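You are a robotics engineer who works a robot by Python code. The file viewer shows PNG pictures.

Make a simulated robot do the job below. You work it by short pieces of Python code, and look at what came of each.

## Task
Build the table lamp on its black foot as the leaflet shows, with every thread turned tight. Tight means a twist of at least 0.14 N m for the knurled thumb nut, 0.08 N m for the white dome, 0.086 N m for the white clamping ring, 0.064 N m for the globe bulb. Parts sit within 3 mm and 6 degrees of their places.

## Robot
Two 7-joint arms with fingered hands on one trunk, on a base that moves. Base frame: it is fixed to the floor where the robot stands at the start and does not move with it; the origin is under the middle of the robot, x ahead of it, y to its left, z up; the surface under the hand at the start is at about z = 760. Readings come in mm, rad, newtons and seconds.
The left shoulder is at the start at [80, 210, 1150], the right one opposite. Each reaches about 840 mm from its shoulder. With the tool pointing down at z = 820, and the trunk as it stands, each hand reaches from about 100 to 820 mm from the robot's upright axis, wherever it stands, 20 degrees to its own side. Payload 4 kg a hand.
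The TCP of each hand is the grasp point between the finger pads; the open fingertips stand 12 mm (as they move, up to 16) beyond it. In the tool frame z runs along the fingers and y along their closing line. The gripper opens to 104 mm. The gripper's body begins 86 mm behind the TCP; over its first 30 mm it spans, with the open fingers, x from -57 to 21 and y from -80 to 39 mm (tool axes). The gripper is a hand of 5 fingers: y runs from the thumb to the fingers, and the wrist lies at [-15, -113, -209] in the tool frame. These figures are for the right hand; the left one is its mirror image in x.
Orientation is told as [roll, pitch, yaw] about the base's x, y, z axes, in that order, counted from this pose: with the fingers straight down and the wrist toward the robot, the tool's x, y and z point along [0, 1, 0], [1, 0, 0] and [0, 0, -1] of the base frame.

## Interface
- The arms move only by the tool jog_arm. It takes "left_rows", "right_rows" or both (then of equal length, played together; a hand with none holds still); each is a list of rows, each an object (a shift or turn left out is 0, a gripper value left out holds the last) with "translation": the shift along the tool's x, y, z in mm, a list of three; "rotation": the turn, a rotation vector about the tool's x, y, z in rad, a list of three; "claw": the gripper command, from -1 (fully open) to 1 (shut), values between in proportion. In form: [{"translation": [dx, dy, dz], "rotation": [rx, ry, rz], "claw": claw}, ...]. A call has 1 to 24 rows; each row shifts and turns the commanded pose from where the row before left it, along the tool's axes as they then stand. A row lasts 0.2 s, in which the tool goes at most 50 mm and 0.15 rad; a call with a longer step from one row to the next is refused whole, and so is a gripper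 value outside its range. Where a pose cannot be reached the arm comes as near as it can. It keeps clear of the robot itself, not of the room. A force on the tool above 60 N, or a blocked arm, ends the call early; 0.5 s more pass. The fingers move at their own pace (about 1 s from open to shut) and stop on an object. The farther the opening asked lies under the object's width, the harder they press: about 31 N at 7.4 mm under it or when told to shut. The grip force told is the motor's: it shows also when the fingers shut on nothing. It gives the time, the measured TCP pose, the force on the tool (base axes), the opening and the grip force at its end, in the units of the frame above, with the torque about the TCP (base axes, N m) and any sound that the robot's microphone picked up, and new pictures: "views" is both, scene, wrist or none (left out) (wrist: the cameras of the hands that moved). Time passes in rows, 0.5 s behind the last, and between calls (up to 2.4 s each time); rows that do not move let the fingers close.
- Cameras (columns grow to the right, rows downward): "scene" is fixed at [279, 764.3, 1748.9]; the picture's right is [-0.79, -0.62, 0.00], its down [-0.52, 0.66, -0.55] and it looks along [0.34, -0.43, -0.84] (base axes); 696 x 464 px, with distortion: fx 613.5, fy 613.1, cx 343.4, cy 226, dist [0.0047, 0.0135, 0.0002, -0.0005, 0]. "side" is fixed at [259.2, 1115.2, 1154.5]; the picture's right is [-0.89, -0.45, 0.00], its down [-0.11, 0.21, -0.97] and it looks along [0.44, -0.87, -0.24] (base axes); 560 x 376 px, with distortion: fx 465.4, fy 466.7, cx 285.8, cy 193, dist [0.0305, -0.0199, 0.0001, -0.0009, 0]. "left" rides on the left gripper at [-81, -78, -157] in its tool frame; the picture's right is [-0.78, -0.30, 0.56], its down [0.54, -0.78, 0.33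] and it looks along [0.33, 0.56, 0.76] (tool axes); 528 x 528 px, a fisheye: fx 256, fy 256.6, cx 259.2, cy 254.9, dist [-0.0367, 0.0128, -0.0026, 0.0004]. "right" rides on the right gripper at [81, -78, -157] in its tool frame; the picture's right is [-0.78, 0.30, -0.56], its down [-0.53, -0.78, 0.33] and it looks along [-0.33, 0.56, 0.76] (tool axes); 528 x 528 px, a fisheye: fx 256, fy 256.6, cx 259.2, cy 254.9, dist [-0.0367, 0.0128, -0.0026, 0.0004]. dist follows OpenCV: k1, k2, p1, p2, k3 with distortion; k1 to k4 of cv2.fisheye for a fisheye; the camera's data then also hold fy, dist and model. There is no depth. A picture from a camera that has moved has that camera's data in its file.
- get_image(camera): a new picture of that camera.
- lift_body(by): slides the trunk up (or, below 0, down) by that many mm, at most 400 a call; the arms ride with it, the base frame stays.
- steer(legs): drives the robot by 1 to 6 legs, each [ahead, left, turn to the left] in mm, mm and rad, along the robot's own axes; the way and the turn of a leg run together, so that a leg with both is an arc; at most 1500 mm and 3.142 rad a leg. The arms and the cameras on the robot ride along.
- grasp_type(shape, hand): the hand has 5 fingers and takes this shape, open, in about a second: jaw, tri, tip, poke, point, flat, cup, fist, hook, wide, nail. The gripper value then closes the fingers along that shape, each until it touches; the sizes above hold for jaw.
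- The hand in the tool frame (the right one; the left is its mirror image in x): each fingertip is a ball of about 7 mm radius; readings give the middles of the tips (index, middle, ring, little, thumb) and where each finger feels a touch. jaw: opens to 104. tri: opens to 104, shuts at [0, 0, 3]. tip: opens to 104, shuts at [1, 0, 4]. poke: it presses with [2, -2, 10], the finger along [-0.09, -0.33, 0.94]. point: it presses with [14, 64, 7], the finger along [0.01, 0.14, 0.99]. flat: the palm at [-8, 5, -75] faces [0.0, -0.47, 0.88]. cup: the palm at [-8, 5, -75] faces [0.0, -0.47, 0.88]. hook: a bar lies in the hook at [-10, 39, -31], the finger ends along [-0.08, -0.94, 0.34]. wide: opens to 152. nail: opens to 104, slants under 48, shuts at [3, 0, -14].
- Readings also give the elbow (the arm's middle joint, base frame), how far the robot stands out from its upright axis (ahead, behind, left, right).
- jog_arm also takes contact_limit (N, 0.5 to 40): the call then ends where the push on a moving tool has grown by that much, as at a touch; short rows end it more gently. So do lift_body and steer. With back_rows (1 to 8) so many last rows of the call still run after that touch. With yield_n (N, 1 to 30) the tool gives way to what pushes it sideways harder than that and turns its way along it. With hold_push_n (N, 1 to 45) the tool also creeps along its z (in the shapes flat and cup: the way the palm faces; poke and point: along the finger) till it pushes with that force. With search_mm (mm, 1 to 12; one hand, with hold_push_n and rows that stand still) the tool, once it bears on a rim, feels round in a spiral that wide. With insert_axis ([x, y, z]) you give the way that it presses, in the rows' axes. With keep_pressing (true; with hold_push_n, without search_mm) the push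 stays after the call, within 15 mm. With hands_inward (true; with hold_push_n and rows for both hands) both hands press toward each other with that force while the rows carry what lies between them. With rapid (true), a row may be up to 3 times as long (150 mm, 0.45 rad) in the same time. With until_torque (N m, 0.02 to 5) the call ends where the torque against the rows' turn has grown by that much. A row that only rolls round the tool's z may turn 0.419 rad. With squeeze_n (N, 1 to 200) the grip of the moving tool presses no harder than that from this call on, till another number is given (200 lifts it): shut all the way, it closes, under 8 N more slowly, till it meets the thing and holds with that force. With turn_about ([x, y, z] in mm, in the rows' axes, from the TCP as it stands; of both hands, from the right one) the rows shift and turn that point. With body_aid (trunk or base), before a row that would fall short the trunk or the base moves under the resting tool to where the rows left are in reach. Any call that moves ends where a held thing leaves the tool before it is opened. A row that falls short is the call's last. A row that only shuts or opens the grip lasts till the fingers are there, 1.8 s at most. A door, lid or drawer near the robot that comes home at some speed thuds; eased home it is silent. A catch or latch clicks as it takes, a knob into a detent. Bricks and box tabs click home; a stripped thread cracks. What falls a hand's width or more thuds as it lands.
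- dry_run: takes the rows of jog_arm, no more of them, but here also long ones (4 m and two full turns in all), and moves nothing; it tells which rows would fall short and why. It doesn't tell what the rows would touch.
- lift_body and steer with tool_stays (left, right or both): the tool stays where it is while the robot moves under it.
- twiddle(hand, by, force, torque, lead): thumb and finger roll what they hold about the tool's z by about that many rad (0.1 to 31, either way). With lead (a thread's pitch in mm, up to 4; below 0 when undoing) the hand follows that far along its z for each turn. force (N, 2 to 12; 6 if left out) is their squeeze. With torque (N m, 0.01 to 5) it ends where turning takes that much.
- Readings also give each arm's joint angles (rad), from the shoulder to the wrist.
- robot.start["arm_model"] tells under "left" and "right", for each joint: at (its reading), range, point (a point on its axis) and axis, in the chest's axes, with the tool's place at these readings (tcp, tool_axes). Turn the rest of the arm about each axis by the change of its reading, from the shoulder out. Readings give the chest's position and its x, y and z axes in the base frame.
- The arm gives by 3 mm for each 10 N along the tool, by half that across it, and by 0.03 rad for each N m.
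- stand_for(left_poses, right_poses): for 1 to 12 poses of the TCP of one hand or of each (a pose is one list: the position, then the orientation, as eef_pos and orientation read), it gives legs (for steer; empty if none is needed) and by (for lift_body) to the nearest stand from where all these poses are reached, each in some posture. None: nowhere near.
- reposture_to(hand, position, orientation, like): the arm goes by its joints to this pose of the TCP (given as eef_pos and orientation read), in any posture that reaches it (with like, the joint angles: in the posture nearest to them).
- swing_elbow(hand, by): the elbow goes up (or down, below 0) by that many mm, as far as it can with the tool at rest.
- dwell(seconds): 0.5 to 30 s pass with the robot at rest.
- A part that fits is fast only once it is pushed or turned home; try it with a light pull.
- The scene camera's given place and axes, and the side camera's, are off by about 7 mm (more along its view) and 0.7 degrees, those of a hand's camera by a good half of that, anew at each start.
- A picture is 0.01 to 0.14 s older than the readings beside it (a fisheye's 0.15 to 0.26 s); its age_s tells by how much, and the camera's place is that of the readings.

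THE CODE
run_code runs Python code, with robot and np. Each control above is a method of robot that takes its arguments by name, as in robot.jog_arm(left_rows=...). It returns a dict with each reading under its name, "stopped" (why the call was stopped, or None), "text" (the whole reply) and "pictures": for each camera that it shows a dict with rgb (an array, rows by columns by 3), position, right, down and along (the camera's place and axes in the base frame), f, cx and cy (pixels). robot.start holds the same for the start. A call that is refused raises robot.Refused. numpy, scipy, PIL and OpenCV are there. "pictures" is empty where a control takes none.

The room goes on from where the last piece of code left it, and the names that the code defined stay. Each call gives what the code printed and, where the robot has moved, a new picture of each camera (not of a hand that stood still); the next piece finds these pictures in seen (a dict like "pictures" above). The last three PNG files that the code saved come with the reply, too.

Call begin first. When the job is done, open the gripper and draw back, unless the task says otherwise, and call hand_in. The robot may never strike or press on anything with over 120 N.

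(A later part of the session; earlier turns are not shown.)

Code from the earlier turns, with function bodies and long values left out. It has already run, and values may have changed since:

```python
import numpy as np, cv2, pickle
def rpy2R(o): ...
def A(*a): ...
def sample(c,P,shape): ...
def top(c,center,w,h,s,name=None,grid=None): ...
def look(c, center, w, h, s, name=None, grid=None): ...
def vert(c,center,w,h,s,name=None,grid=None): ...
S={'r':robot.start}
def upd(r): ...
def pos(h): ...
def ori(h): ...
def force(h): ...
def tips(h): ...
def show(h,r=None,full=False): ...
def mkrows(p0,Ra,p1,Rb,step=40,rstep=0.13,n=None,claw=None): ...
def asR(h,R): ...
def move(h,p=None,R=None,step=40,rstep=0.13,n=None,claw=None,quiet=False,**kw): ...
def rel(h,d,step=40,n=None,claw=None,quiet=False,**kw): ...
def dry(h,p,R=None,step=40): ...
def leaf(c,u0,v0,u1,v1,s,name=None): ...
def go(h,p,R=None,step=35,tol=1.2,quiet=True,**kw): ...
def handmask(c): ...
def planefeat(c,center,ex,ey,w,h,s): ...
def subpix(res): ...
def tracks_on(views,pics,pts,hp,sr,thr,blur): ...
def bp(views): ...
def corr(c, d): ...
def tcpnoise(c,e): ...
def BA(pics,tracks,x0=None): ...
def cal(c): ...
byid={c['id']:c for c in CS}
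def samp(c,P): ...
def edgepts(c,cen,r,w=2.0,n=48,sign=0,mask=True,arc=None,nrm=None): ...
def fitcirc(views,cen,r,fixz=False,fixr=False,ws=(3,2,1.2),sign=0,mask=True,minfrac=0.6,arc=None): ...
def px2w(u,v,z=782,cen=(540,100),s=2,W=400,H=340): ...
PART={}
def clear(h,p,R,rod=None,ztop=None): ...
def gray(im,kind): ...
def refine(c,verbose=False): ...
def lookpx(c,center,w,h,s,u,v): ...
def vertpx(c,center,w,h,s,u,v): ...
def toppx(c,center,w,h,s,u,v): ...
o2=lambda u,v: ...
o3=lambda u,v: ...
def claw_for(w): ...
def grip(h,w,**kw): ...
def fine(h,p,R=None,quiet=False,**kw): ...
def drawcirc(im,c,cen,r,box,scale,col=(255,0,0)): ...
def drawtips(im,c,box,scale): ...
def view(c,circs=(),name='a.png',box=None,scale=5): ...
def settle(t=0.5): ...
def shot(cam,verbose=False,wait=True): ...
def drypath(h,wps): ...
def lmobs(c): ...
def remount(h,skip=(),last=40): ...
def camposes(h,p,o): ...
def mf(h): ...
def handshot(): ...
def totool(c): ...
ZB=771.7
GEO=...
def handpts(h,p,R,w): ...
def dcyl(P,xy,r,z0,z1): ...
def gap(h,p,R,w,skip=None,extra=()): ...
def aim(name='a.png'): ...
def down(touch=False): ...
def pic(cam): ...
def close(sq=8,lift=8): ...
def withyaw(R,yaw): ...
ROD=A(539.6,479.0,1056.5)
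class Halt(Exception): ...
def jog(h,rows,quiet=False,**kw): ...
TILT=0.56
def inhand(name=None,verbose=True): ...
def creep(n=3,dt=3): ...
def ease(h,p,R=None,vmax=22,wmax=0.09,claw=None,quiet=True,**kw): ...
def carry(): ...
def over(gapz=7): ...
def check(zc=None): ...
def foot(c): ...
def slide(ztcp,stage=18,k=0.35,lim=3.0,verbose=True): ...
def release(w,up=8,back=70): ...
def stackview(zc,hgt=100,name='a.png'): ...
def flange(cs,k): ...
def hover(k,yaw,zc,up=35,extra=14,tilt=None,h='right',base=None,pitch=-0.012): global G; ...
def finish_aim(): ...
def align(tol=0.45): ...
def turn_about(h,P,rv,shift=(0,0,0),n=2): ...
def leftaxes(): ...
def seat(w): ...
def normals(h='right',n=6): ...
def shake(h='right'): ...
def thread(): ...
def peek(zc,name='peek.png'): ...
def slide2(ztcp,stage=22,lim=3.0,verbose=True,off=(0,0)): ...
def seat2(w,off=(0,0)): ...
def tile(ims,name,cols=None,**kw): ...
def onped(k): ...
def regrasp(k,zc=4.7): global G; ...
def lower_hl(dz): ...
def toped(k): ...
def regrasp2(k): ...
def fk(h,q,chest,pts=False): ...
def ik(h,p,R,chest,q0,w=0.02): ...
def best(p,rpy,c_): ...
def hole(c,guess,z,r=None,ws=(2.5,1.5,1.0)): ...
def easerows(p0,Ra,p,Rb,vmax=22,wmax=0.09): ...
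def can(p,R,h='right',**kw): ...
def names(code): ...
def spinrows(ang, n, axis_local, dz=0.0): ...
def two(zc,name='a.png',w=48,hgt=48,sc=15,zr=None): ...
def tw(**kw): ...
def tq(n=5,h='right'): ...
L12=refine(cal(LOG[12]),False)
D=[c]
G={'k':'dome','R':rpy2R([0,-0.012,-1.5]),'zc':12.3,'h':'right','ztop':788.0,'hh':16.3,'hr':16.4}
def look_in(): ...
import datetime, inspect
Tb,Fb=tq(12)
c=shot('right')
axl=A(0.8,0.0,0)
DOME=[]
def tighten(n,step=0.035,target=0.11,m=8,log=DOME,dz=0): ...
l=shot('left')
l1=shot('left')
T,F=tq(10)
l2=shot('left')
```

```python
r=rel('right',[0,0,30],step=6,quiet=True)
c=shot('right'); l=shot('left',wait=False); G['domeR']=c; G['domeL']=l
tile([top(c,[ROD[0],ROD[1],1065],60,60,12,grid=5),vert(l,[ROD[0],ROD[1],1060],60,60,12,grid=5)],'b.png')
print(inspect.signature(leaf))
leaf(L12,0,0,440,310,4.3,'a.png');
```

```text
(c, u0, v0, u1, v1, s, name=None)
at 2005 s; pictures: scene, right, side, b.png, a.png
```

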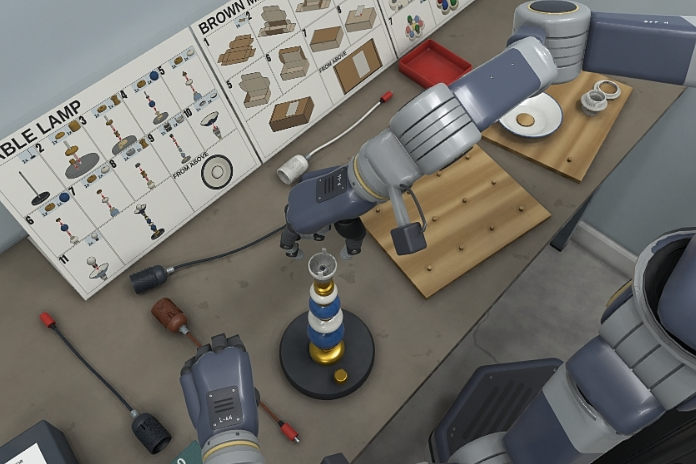

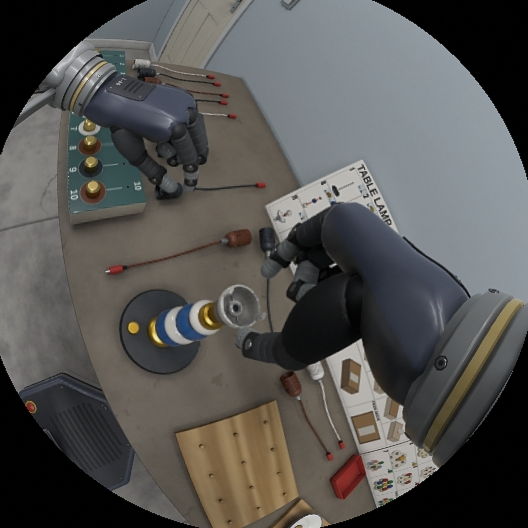

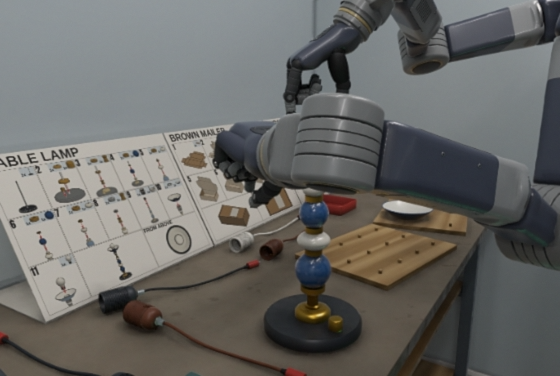

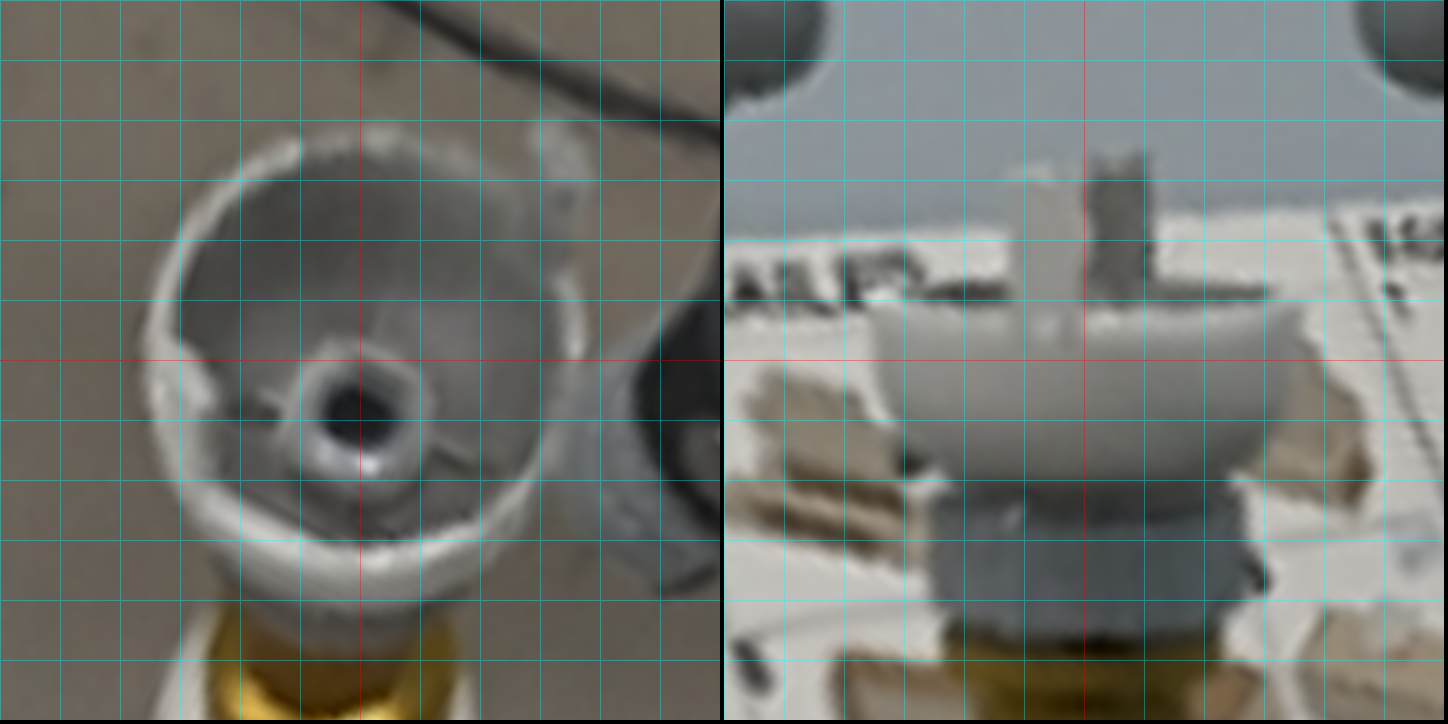

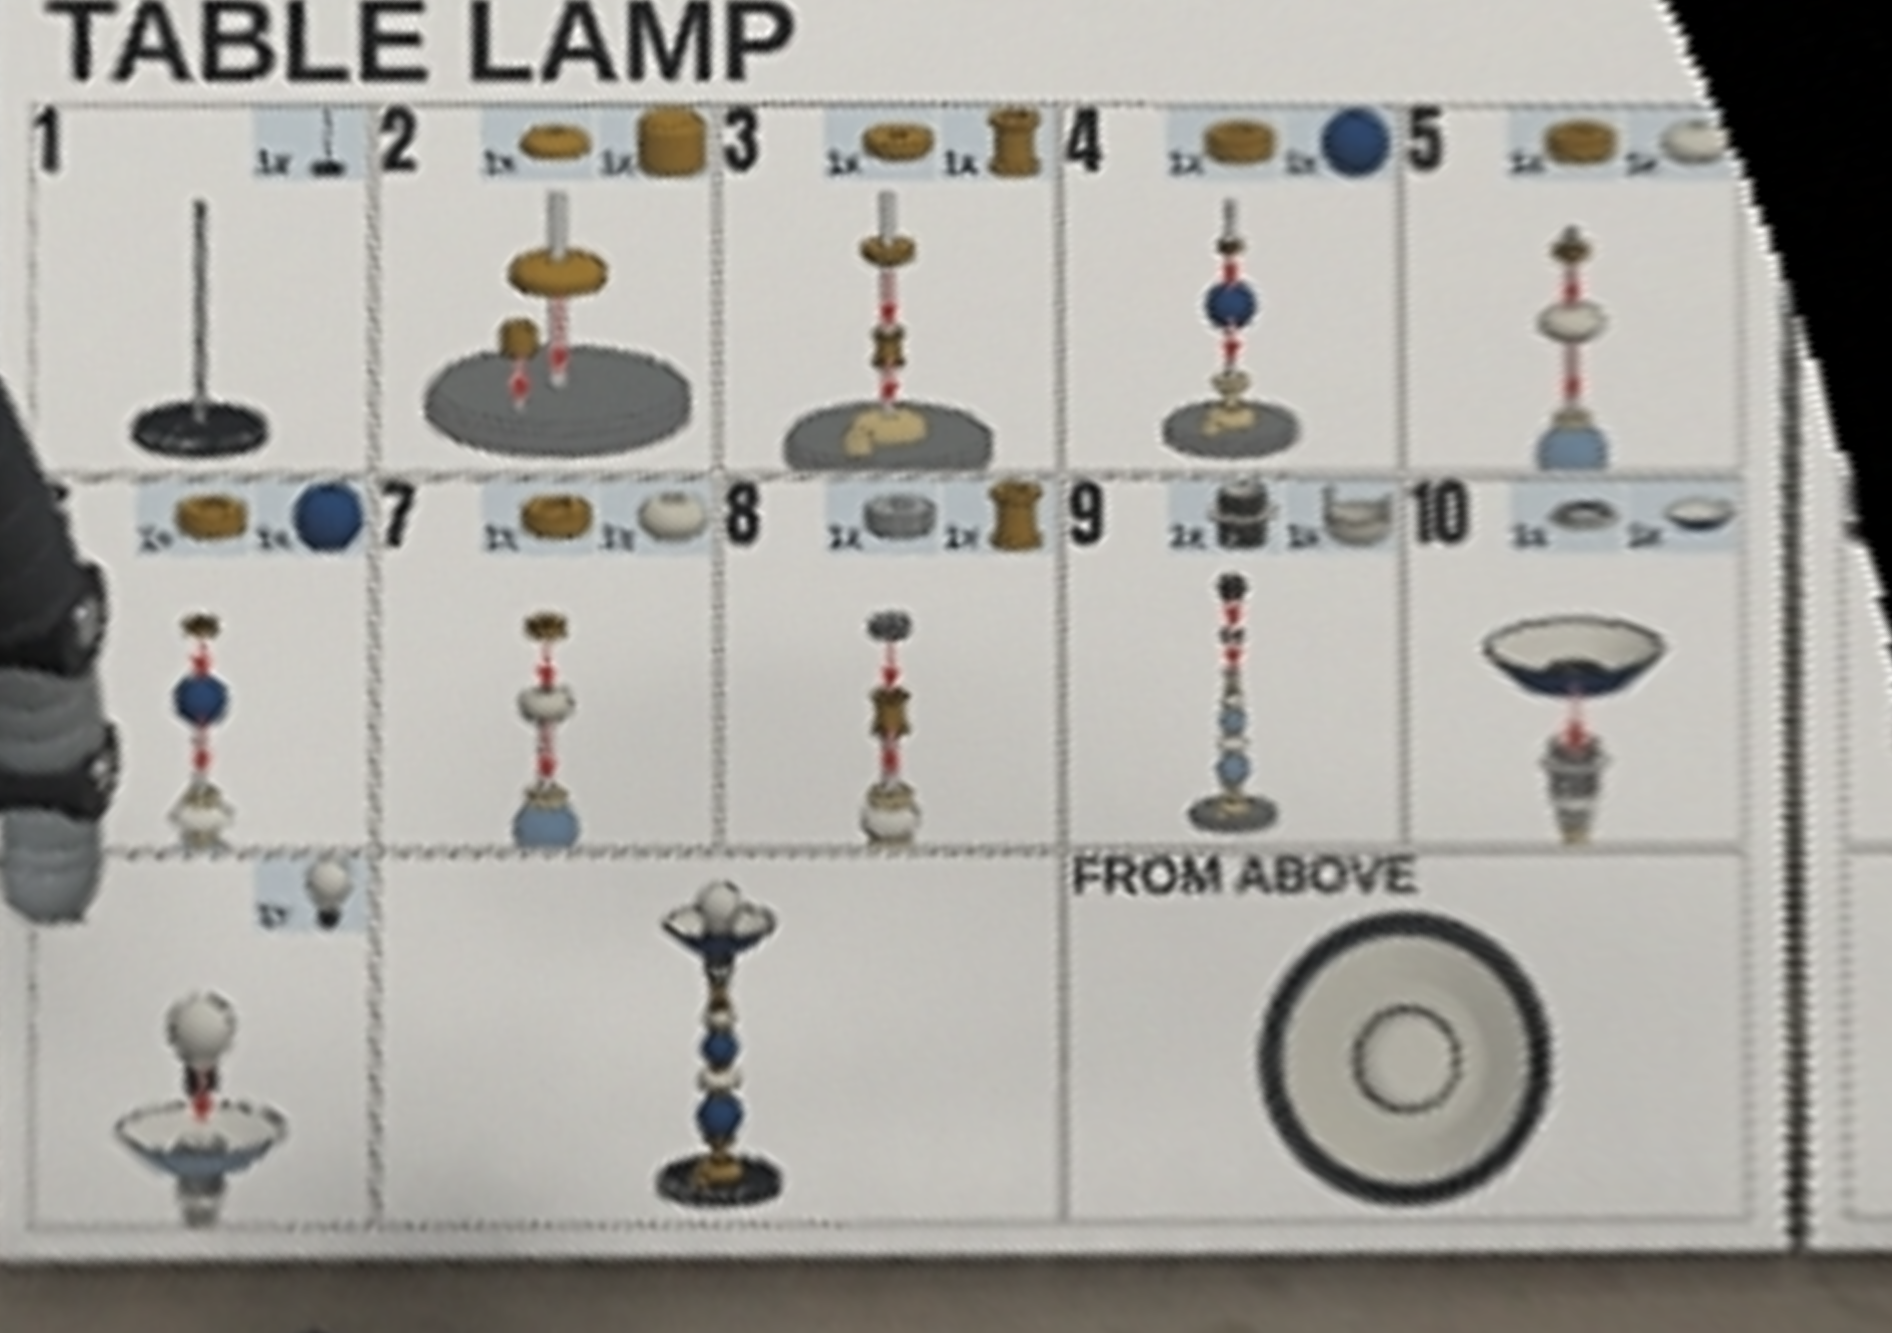

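```python
TABANG=121.5
V=lambda yaw: rpy2R([0,-0.005,yaw])
ease('right',[540,478,1125],V(0.7))
ease('right',[560,380,1125],V(0.5),vmax=35)
ease('right',[600,60,980],V(0.0),vmax=45,wmax=0.14)
ease('right',[500,-290,920],V(-0.6),vmax=45,wmax=0.14,claw=claw_for(60))
ease('right',[455,-300,870],V(-0.6),vmax=25); show('right')
c=shot('right',True); SK=[c]
tile([look(c,[445.5,-301.4,795],90,90,10),top(c,[445.5,-301.4,814],90,90,10,grid=10)],'a.png');
```

```text
right t 2016.3 pos [453.4, -300.8, 871.6] rpy [-0.002, -0.008, -0.6] F [-0.2, -0.1, 0.2] T [-0.02, 0.0, -0.02] open 57.9 grip 0.0 stop None
    {"right joints allow a turn about the tool's z of": [2.618, -0.524]}
refine n 47 table 1 e [-0.958  0.023 -0.315 -0.226  0.261 -0.275] sd [0.287 0.42  0.536]
at 2017 s; pictures: scene, right, side, a.png
```

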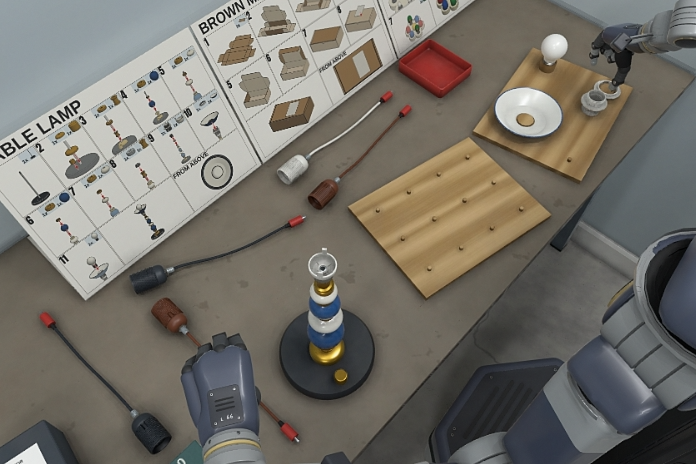

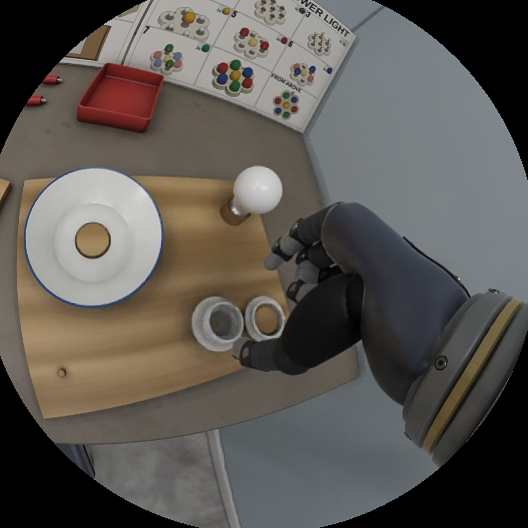

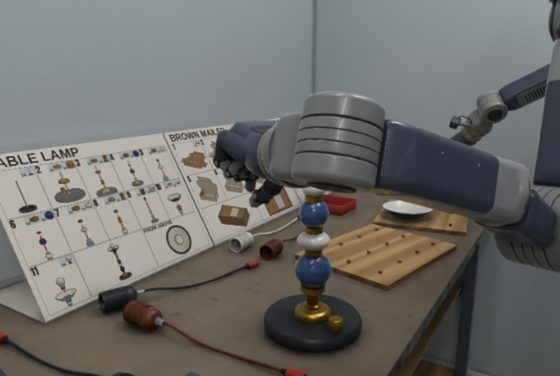

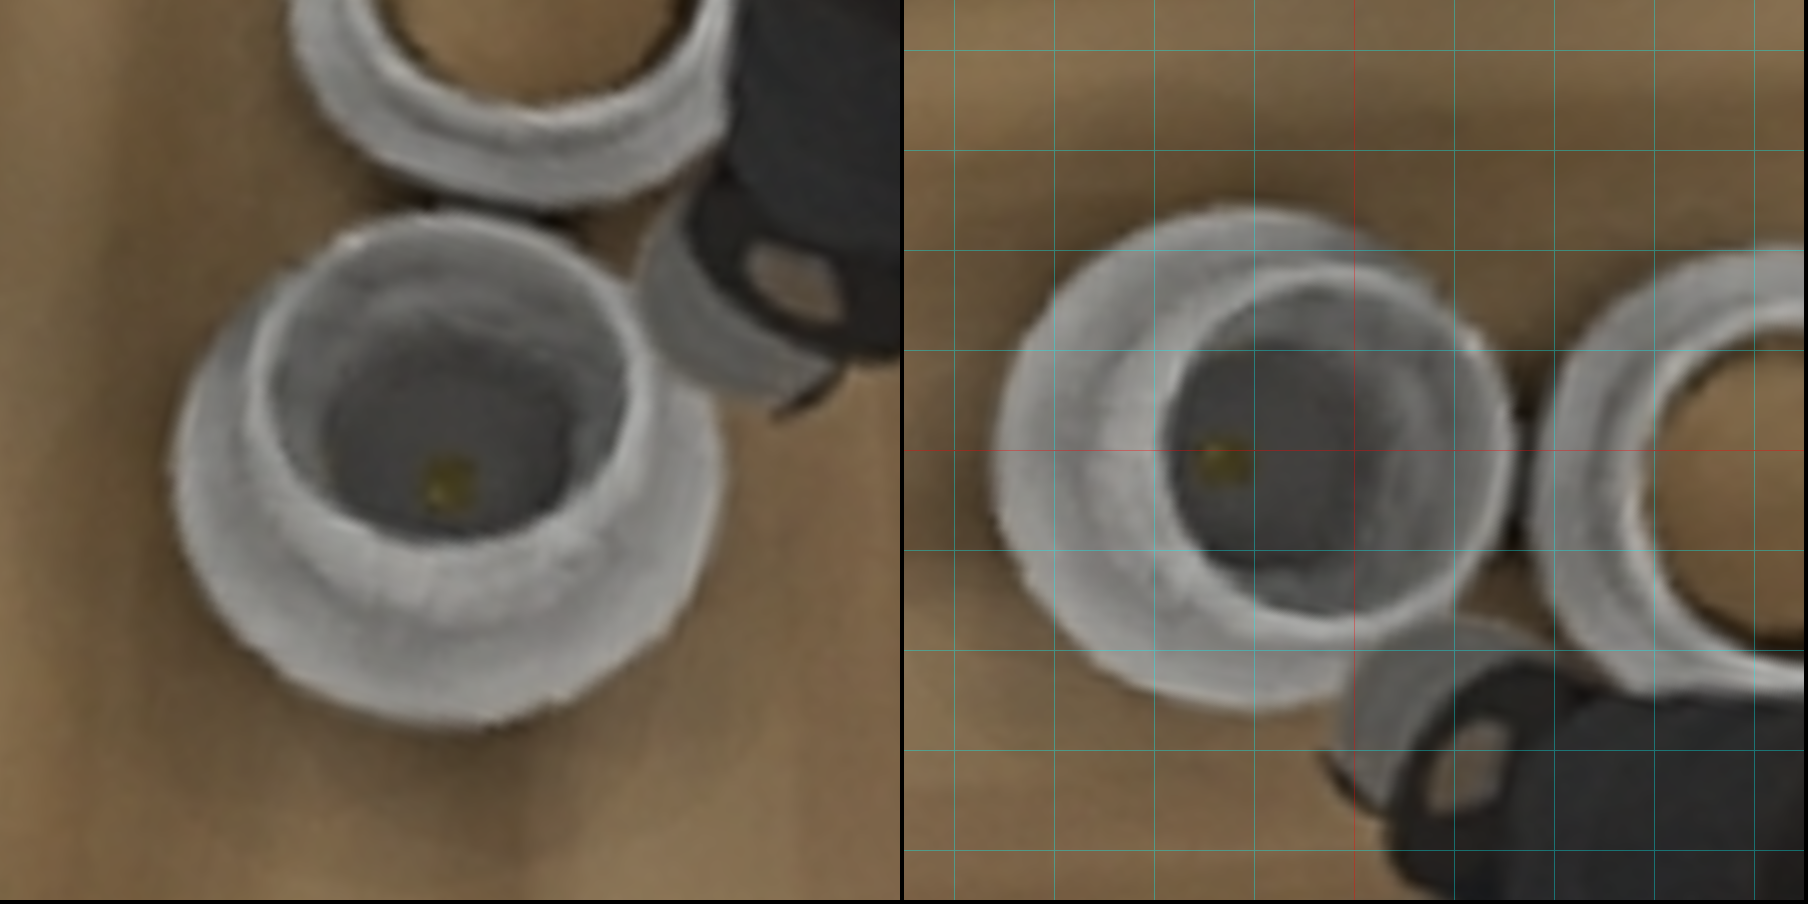

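```python
cands=[]
def addc(x,nm):
    if isinstance(x,dict) and 'rgb' in x: cands.append((nm,x))
    elif isinstance(x,(list,tuple)):
        for i,y in enumerate(x): addc(y,nm+'[%d]'%i)
    elif isinstance(x,dict):
        for k,y in x.items(): addc(y,nm+'[%s]'%k)
for nm in ('byid','B2n','D','SK'):
    if nm in globals(): addc(globals()[nm],nm)
P=A(445.5,-301.4,790); sel=[]
for nm,c in cands:
    d=np.array(c['position'])-P; dist=np.linalg.norm(d); el=np.degrees(np.arcsin(d[2]/dist)); az=np.degrees(np.arctan2(d[1],d[0])); off=np.degrees(np.arccos(-d@np.array(c['along'])/dist))
    if dist<520 and off<75: print(nm,round(dist),'el',round(el),'az',round(az),'off',round(off)); sel.append((el,nm,c))
sel.sort(key=lambda t:t[0])
tile([look(c,P,80,80,6) for el,nm,c in sel[:8]],'a.png',cols=4); print([s[1] for s in sel[:8]])
```

```text
byid[2] 336 el 65 az -180 off 23
byid[3] 229 el 49 az -128 off 51
byid[4] 267 el 56 az -177 off 31
byid[16] 514 el 30 az 85 off 50
byid[17] 431 el 34 az 98 off 59
byid[19] 387 el 36 az 107 off 56
byid[20] 480 el 33 az 76 off 33
B2n[0] 292 el 55 az 106 off 11
B2n[1] 292 el 55 az 106 off 11
B2n[2] 310 el 50 az 101 off 2
B2n[3] 271 el 41 az 106 off 10
D[0] 305 el 66 az 63 off 31
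D[1] 295 el 61 az 11 off 31
D[2] 233 el 52 az 11 off 33
SK[0] 257 el 64 az 96 off 18
['byid[16]', 'byid[20]', 'byid[17]', 'byid[19]', 'B2n[3]', 'byid[3]', 'B2n[2]', 'D[2]']
at 2017 s; pictures: a.png
```

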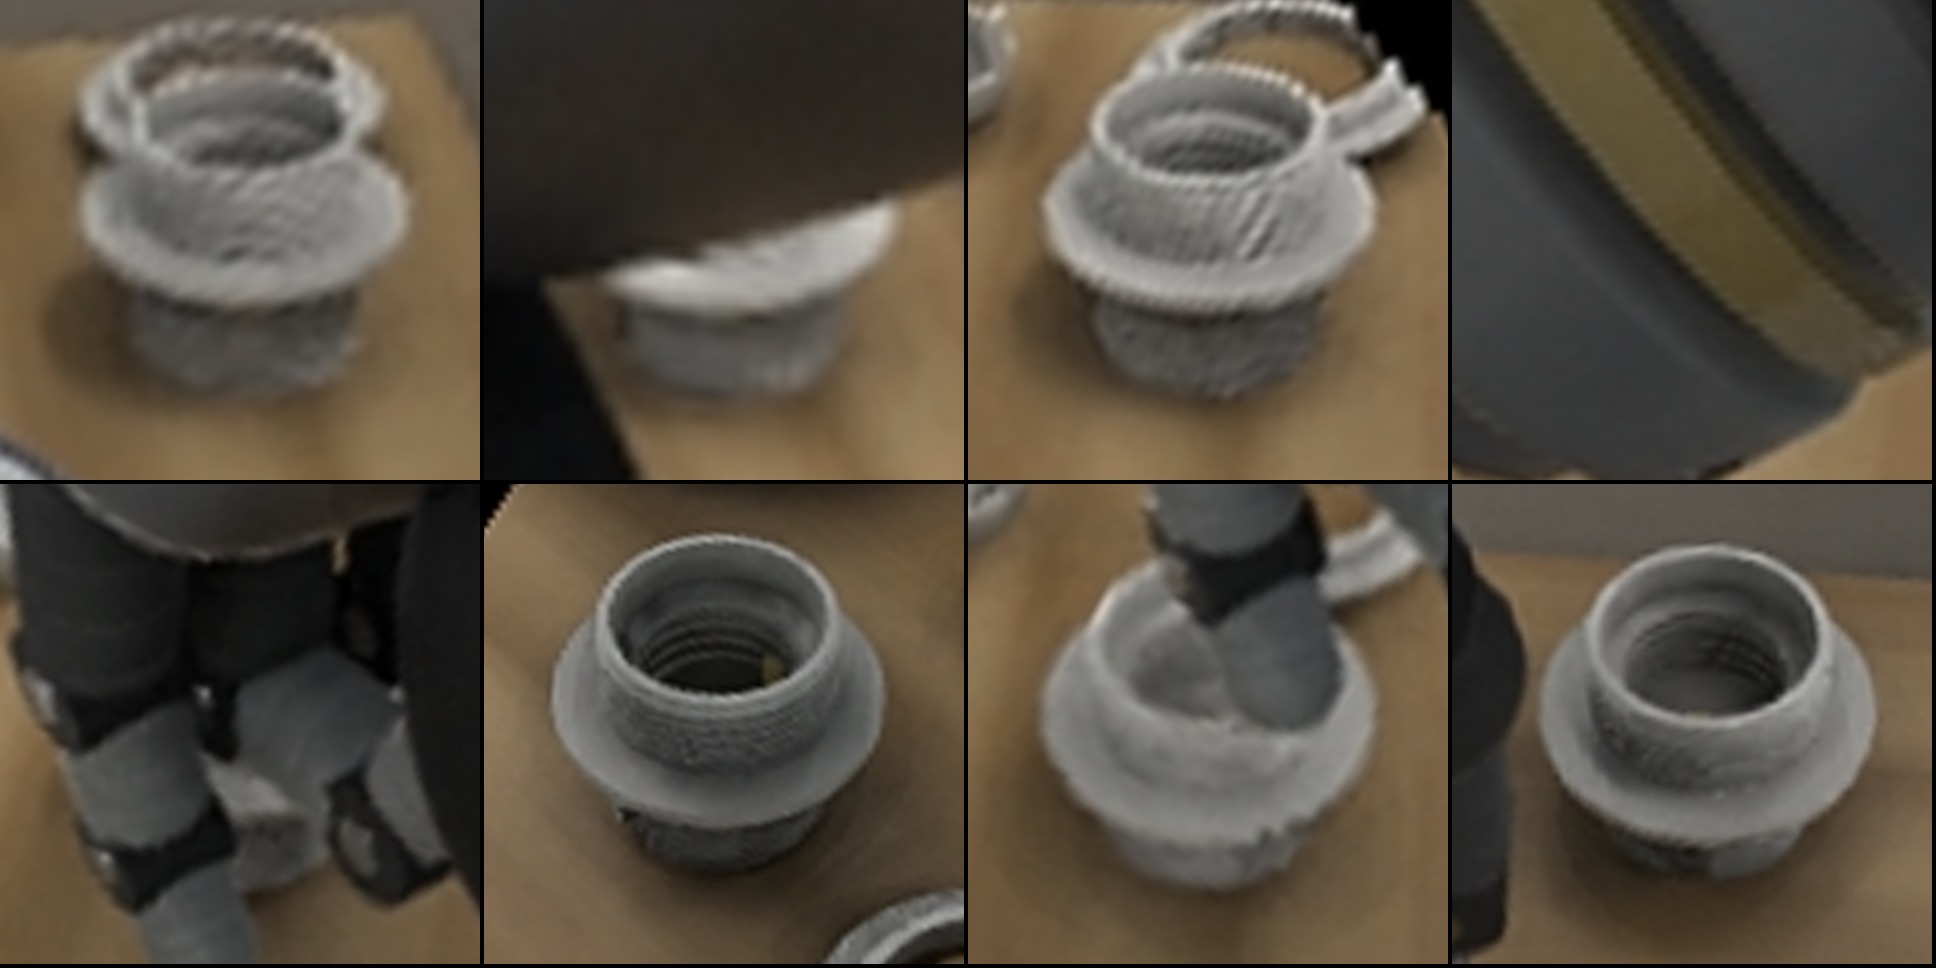

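```python
ease('right',[450,-300,870],V(-1.0)); c=shot('right',True); SK.append(c)
ease('right',[446,-301,860],V(-1.37)); c=shot('right',True); SK.append(c); show('right'); print(S['r']['right_joint angles'])
vs=[byid[2],byid[3],byid[4],D[0],D[1],D[2]]+SK
x1,n,e=fitcirc(vs,[445.5,-301.4,795],28,ws=(4,3,2,1.2),minfrac=0.3); print('flange',x1,n,e)
x2,n,e=fitcirc(vs,[445.5,-301.4,812],17.5,ws=(2.5,2,1.2),minfrac=0.3,sign=0); print('rim',x2,n,e)
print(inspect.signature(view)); print(GEO['sock'],PART['sock'],TILT)
tile([view(c,[(x1[:3],x1[3]),(x2[:3],x2[3])],None,scale=4) for c in [byid[3],D[2]]+SK],'a.png',cols=3);
```

```text
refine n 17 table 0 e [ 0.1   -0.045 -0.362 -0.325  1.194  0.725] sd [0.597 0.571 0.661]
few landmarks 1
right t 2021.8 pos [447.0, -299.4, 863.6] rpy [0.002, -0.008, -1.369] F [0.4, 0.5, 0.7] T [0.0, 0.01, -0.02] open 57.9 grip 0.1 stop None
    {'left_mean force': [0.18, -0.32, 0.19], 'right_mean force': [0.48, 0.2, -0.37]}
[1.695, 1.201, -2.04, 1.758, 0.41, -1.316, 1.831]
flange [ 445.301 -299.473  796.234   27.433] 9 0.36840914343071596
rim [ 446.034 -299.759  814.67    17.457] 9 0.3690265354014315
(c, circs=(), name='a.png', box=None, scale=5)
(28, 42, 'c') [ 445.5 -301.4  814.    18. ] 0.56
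at 2022 s; pictures: scene, right, side, a.png
```

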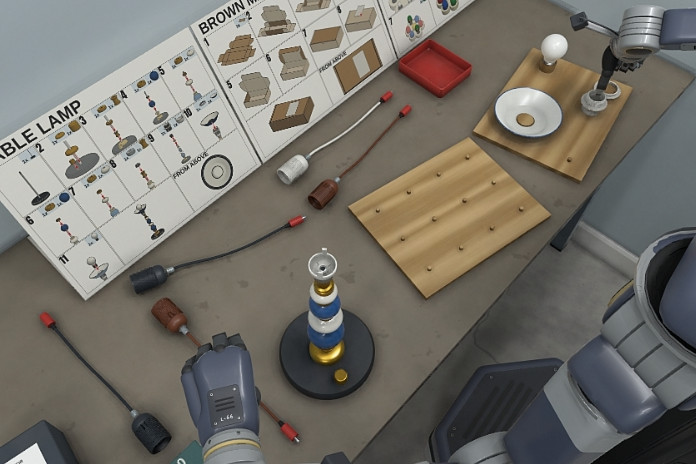

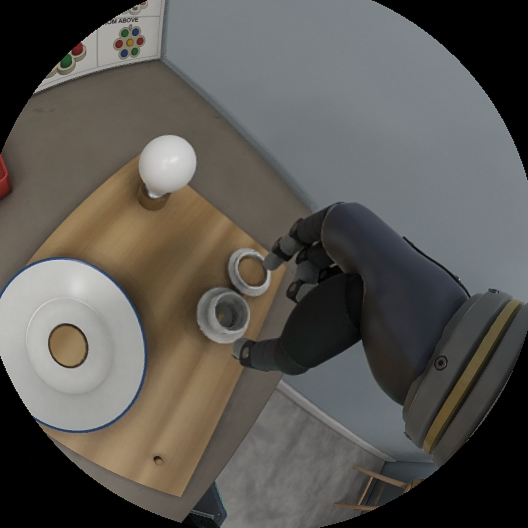

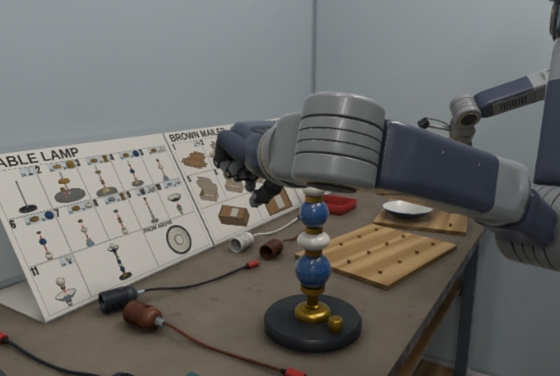

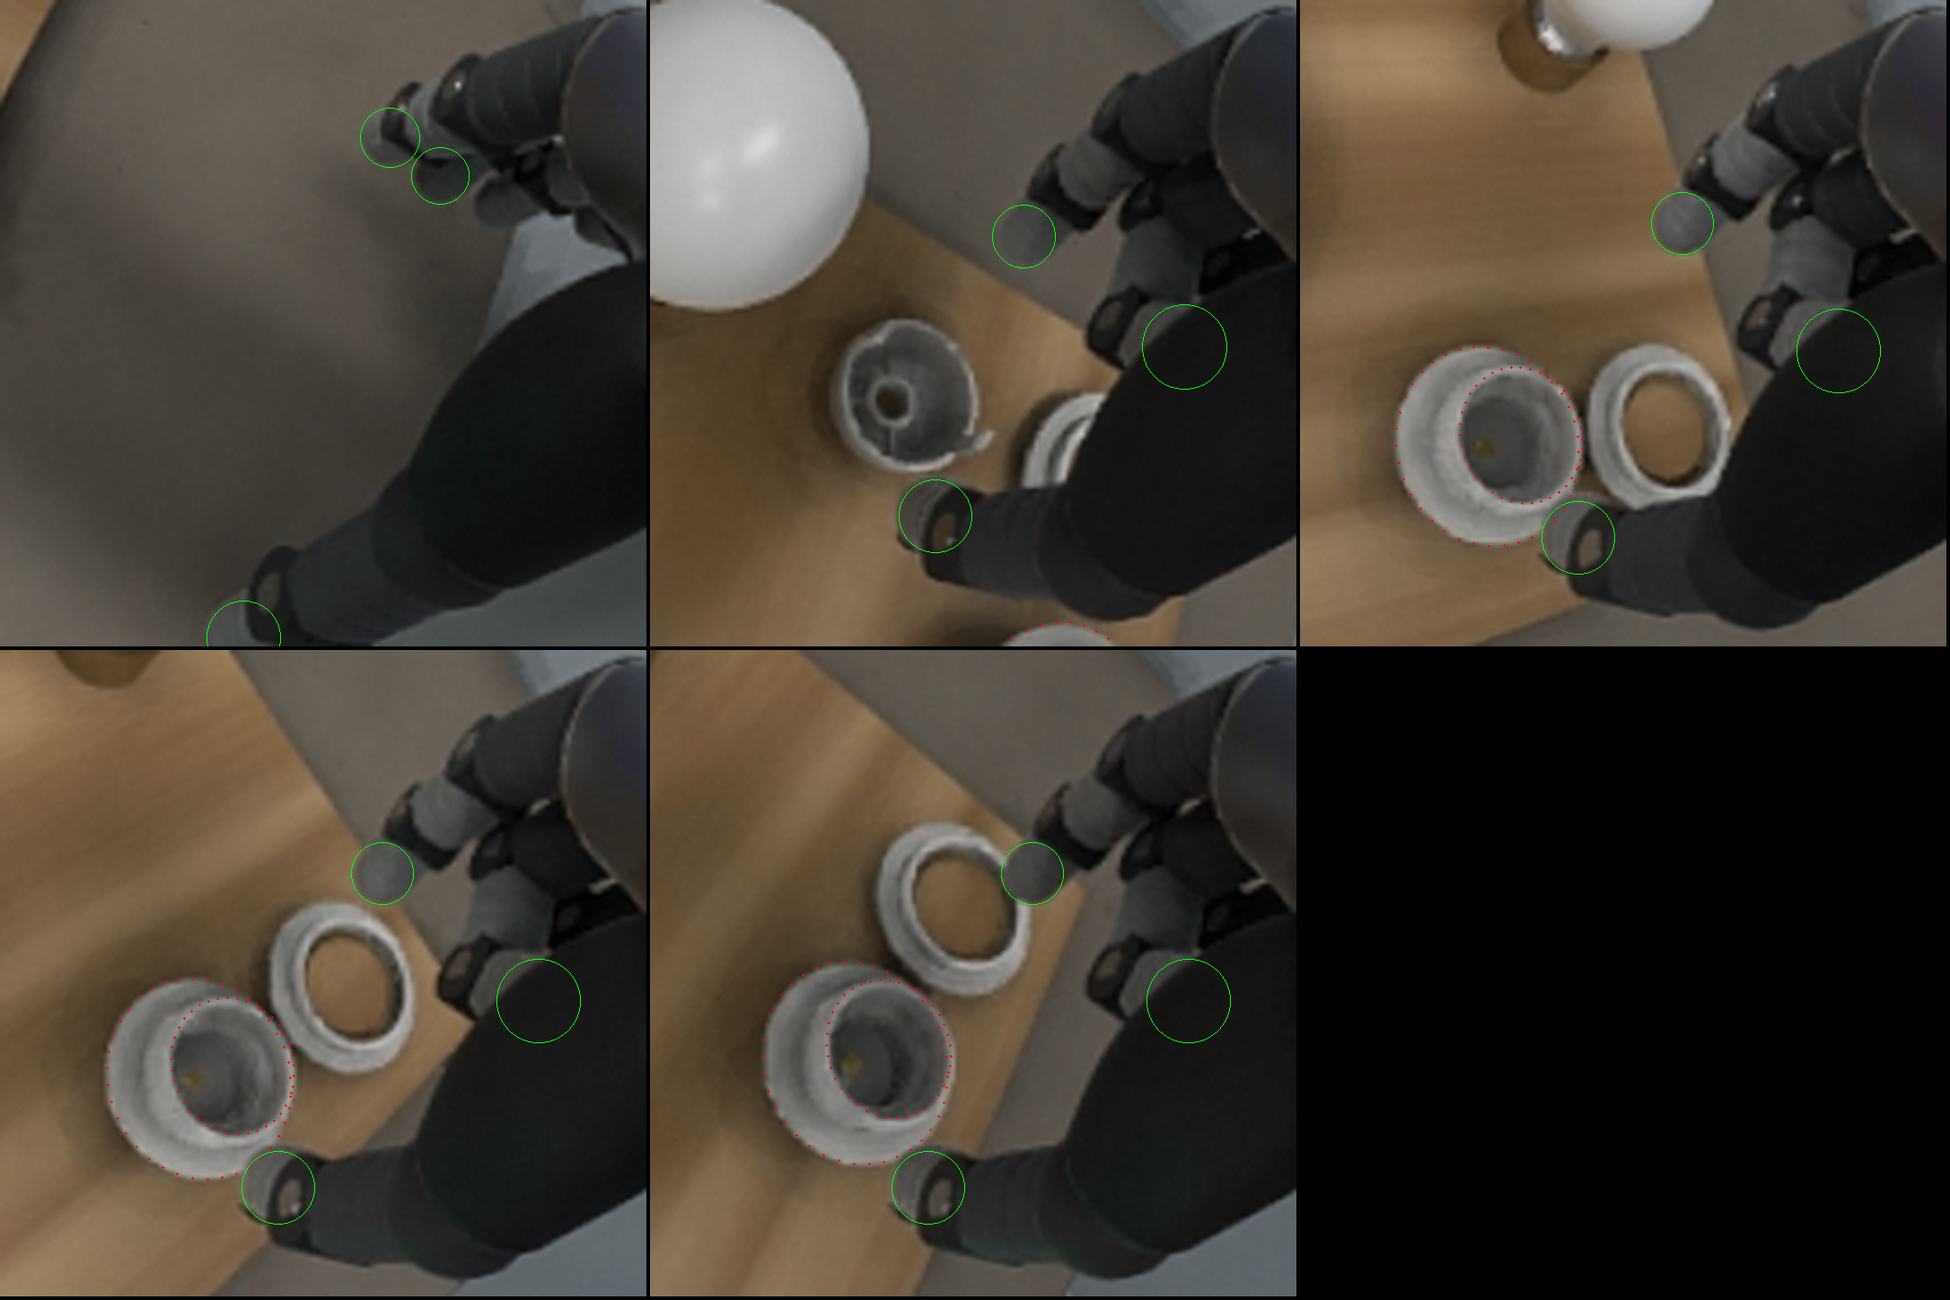

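```python
PART['sock']=A(445.6,-299.6,814.7,18)
G.update({'k':'sock','R':V(-1.37),'zc':809-ZB,'h':'right','ztop':796.2,'hh':43,'hr':27.4})
c=aim(); d=G['d']
rel('right',[d[0],d[1],d[2]+22],step=6,quiet=True); c=aim(); d=G['d']
rel('right',[d[0],d[1],d[2]+8],step=4,quiet=True); c=aim(); show('right')
```

```text
few landmarks 1
hole [ 444.854 -299.381  796.2     27.391] 0.2 vs [ 445.6 -299.6  814.7] to go [ -2.713  -1.923 -51.733] rot err [0.003 0.004 0.001]
few landmarks 0
hole [ 444.405 -300.575  796.2     27.578] 0.26 vs [ 445.6 -299.6  814.7] to go [ -0.502   1.107 -21.37 ] rot err [ 0.003  0.002 -0.   ]
few landmarks 0
hole [ 445.917 -298.413  796.2     27.32 ] 0.21 vs [ 445.6 -299.6  814.7] to go [ 1.002  1.015 -6.953] rot err [0.004 0.003 0.001]
right t 2025.7 pos [444.6, -301.5, 820.0] rpy [0.002, -0.008, -1.369] F [-1.3, -0.5, 0.0] T [0.01, -0.03, 0.01] open 57.9 grip 0.1 stop None
    {'left_mean force': [0.2, -0.4, -0.25], 'right_mean force': [-0.02, 0.34, -0.05]}
at 2026 s; pictures: scene, right, side, a.png
```

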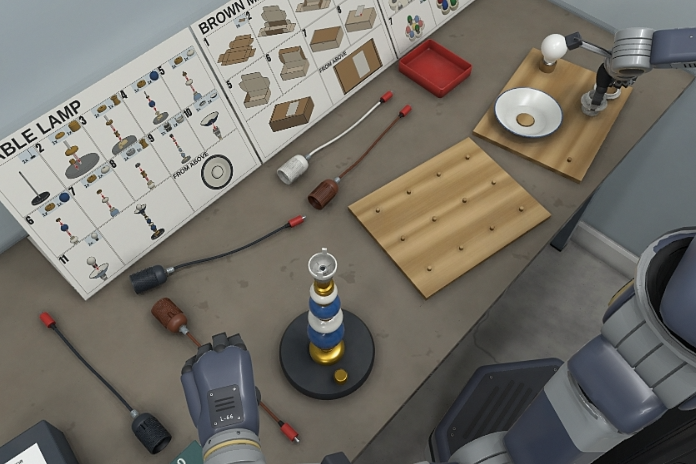

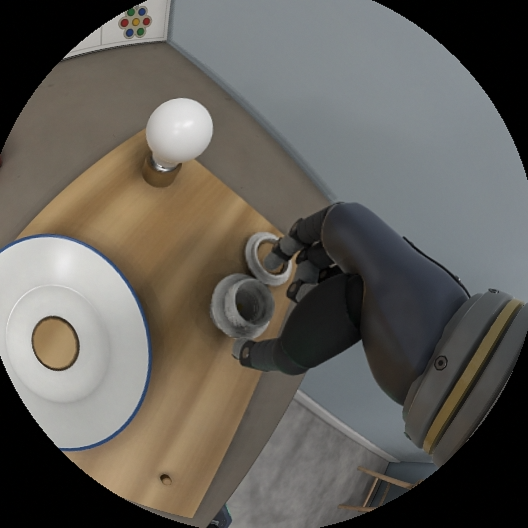

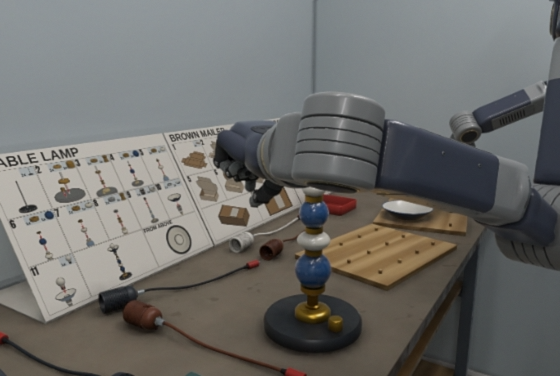

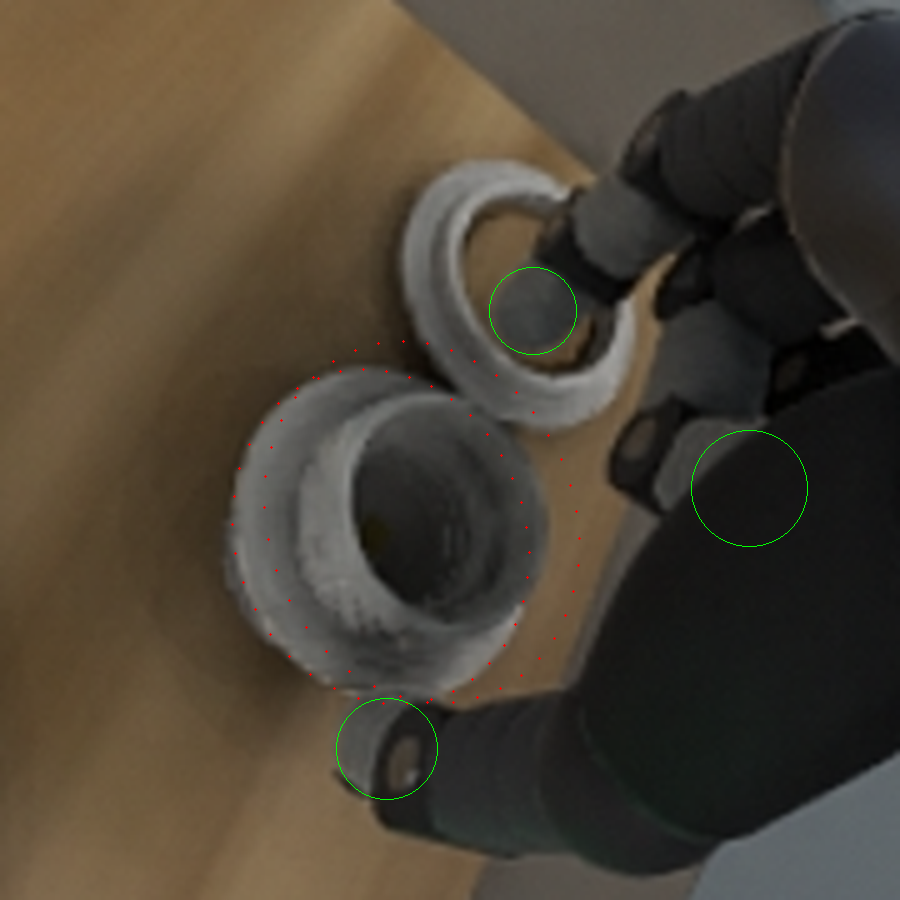

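```python
def sockloc(c,guess,verbose=True):
    x,n,e=fitcirc([c],guess,27.4,fixr=True,mask=False,ws=(3,2,1.2,1.0),minfrac=0.3)
    y,n,e2=fitcirc([c],guess,27.4,fixz=True,mask=False,ws=(3,2,1.2,1.0),minfrac=0.3)
    l=c['tR'].T@(x[:3]-c['tp']); l2=c['tR'].T@(y[:3]-c['tp'])
    if verbose: print('flange local (fix r)',l.round(2),round(e,2),' (fix z)',l2.round(2),'r',round(y[3],2),round(e2,2))
    return x,l,y,l2
x,l,y,l2=sockloc(G['c'],[445.6,-299,796.2])
d=G['d']; rel('right',d,step=2,quiet=True); c=aim(); x,l,y,l2=sockloc(c,[445.6,-299,796.2]); print(mf('right'),pos('right'))
```

```text
flange local (fix r) [ 0.95 -0.8  23.34] 0.23  (fix z) [ 1.12 -0.98 22.95] r 27.34 0.23
few landmarks 0
hole [ 445.464 -298.862  796.2     27.37 ] 0.19 vs [ 445.6 -299.6  814.7] to go [-0.147 -1.63  -1.459] rot err [ 0.003  0.003 -0.001]
flange local (fix r) [-0.53  1.37 17.34] 0.26  (fix z) [-0.51  1.41 17.47] r 27.34 0.21
[-0.1   0.33  0.02] [ 444.3 -298.6  814.9]
at 2028 s; pictures: scene, right, side, a.png
```

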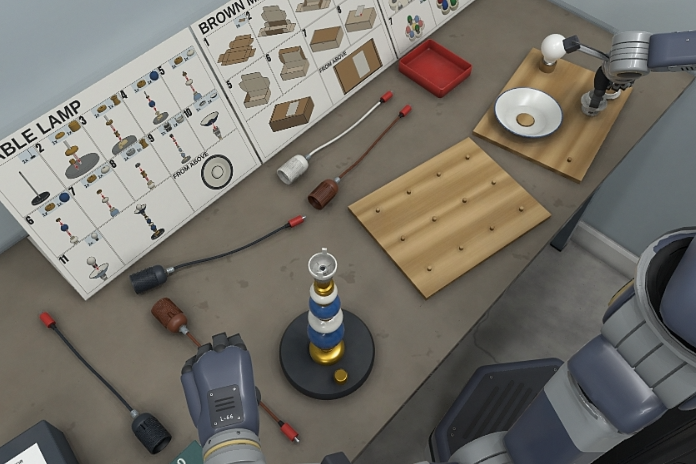

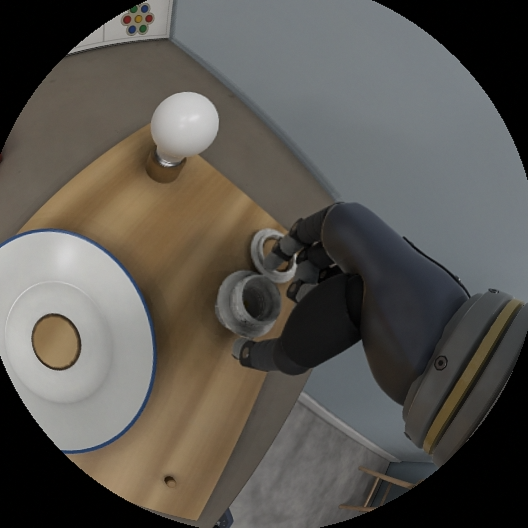

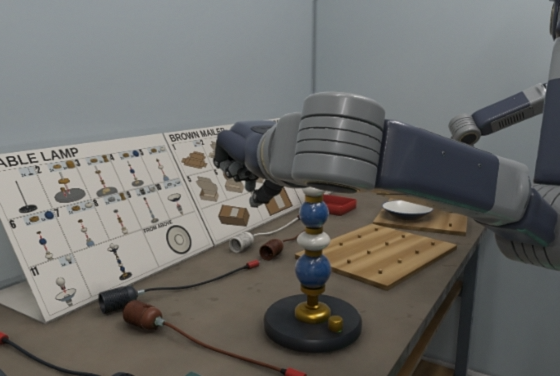

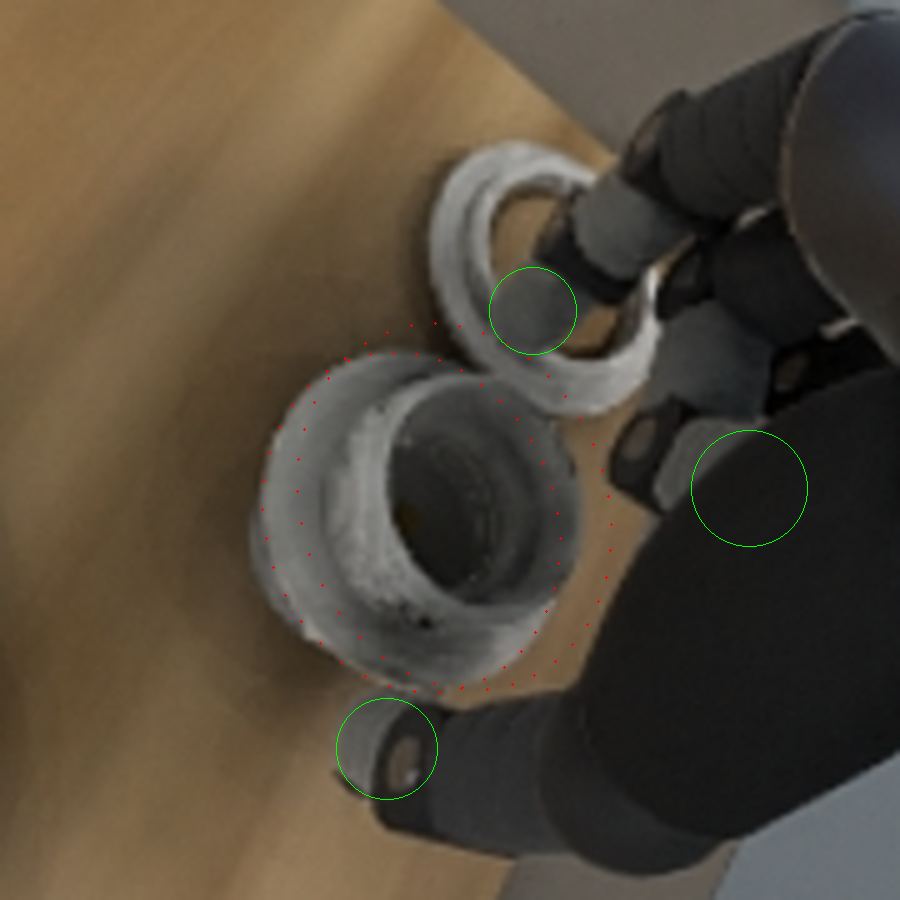

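```python
R=ori('right'); rel('right',R@(l-A(0.2,0,15.8)),n=2,quiet=True); c=shot('right'); x,l,y,l2=sockloc(c,[445.6,-299,796.2])
if np.linalg.norm((l-A(0.2,0,15.8)))>1.0:
    rel('right',R@(l-A(0.2,0,15.8))*0.8,n=2,quiet=True); c=shot('right'); x,l,y,l2=sockloc(c,[445.6,-299,796.2])
print(mf('right'),pos('right'))
```

```text
flange local (fix r) [ 0.79 -0.63 14.65] 0.2  (fix z) [ 0.26 -0.1  15.79] r 27.58 0.18
flange local (fix r) [-0.23 -0.08 15.86] 0.19  (fix z) [-0.1  -0.21 15.52] r 27.36 0.14
[ 0.41 -0.26  0.17] [ 444.7 -300.1  811.8]
at 2031 s; pictures: scene, side
```

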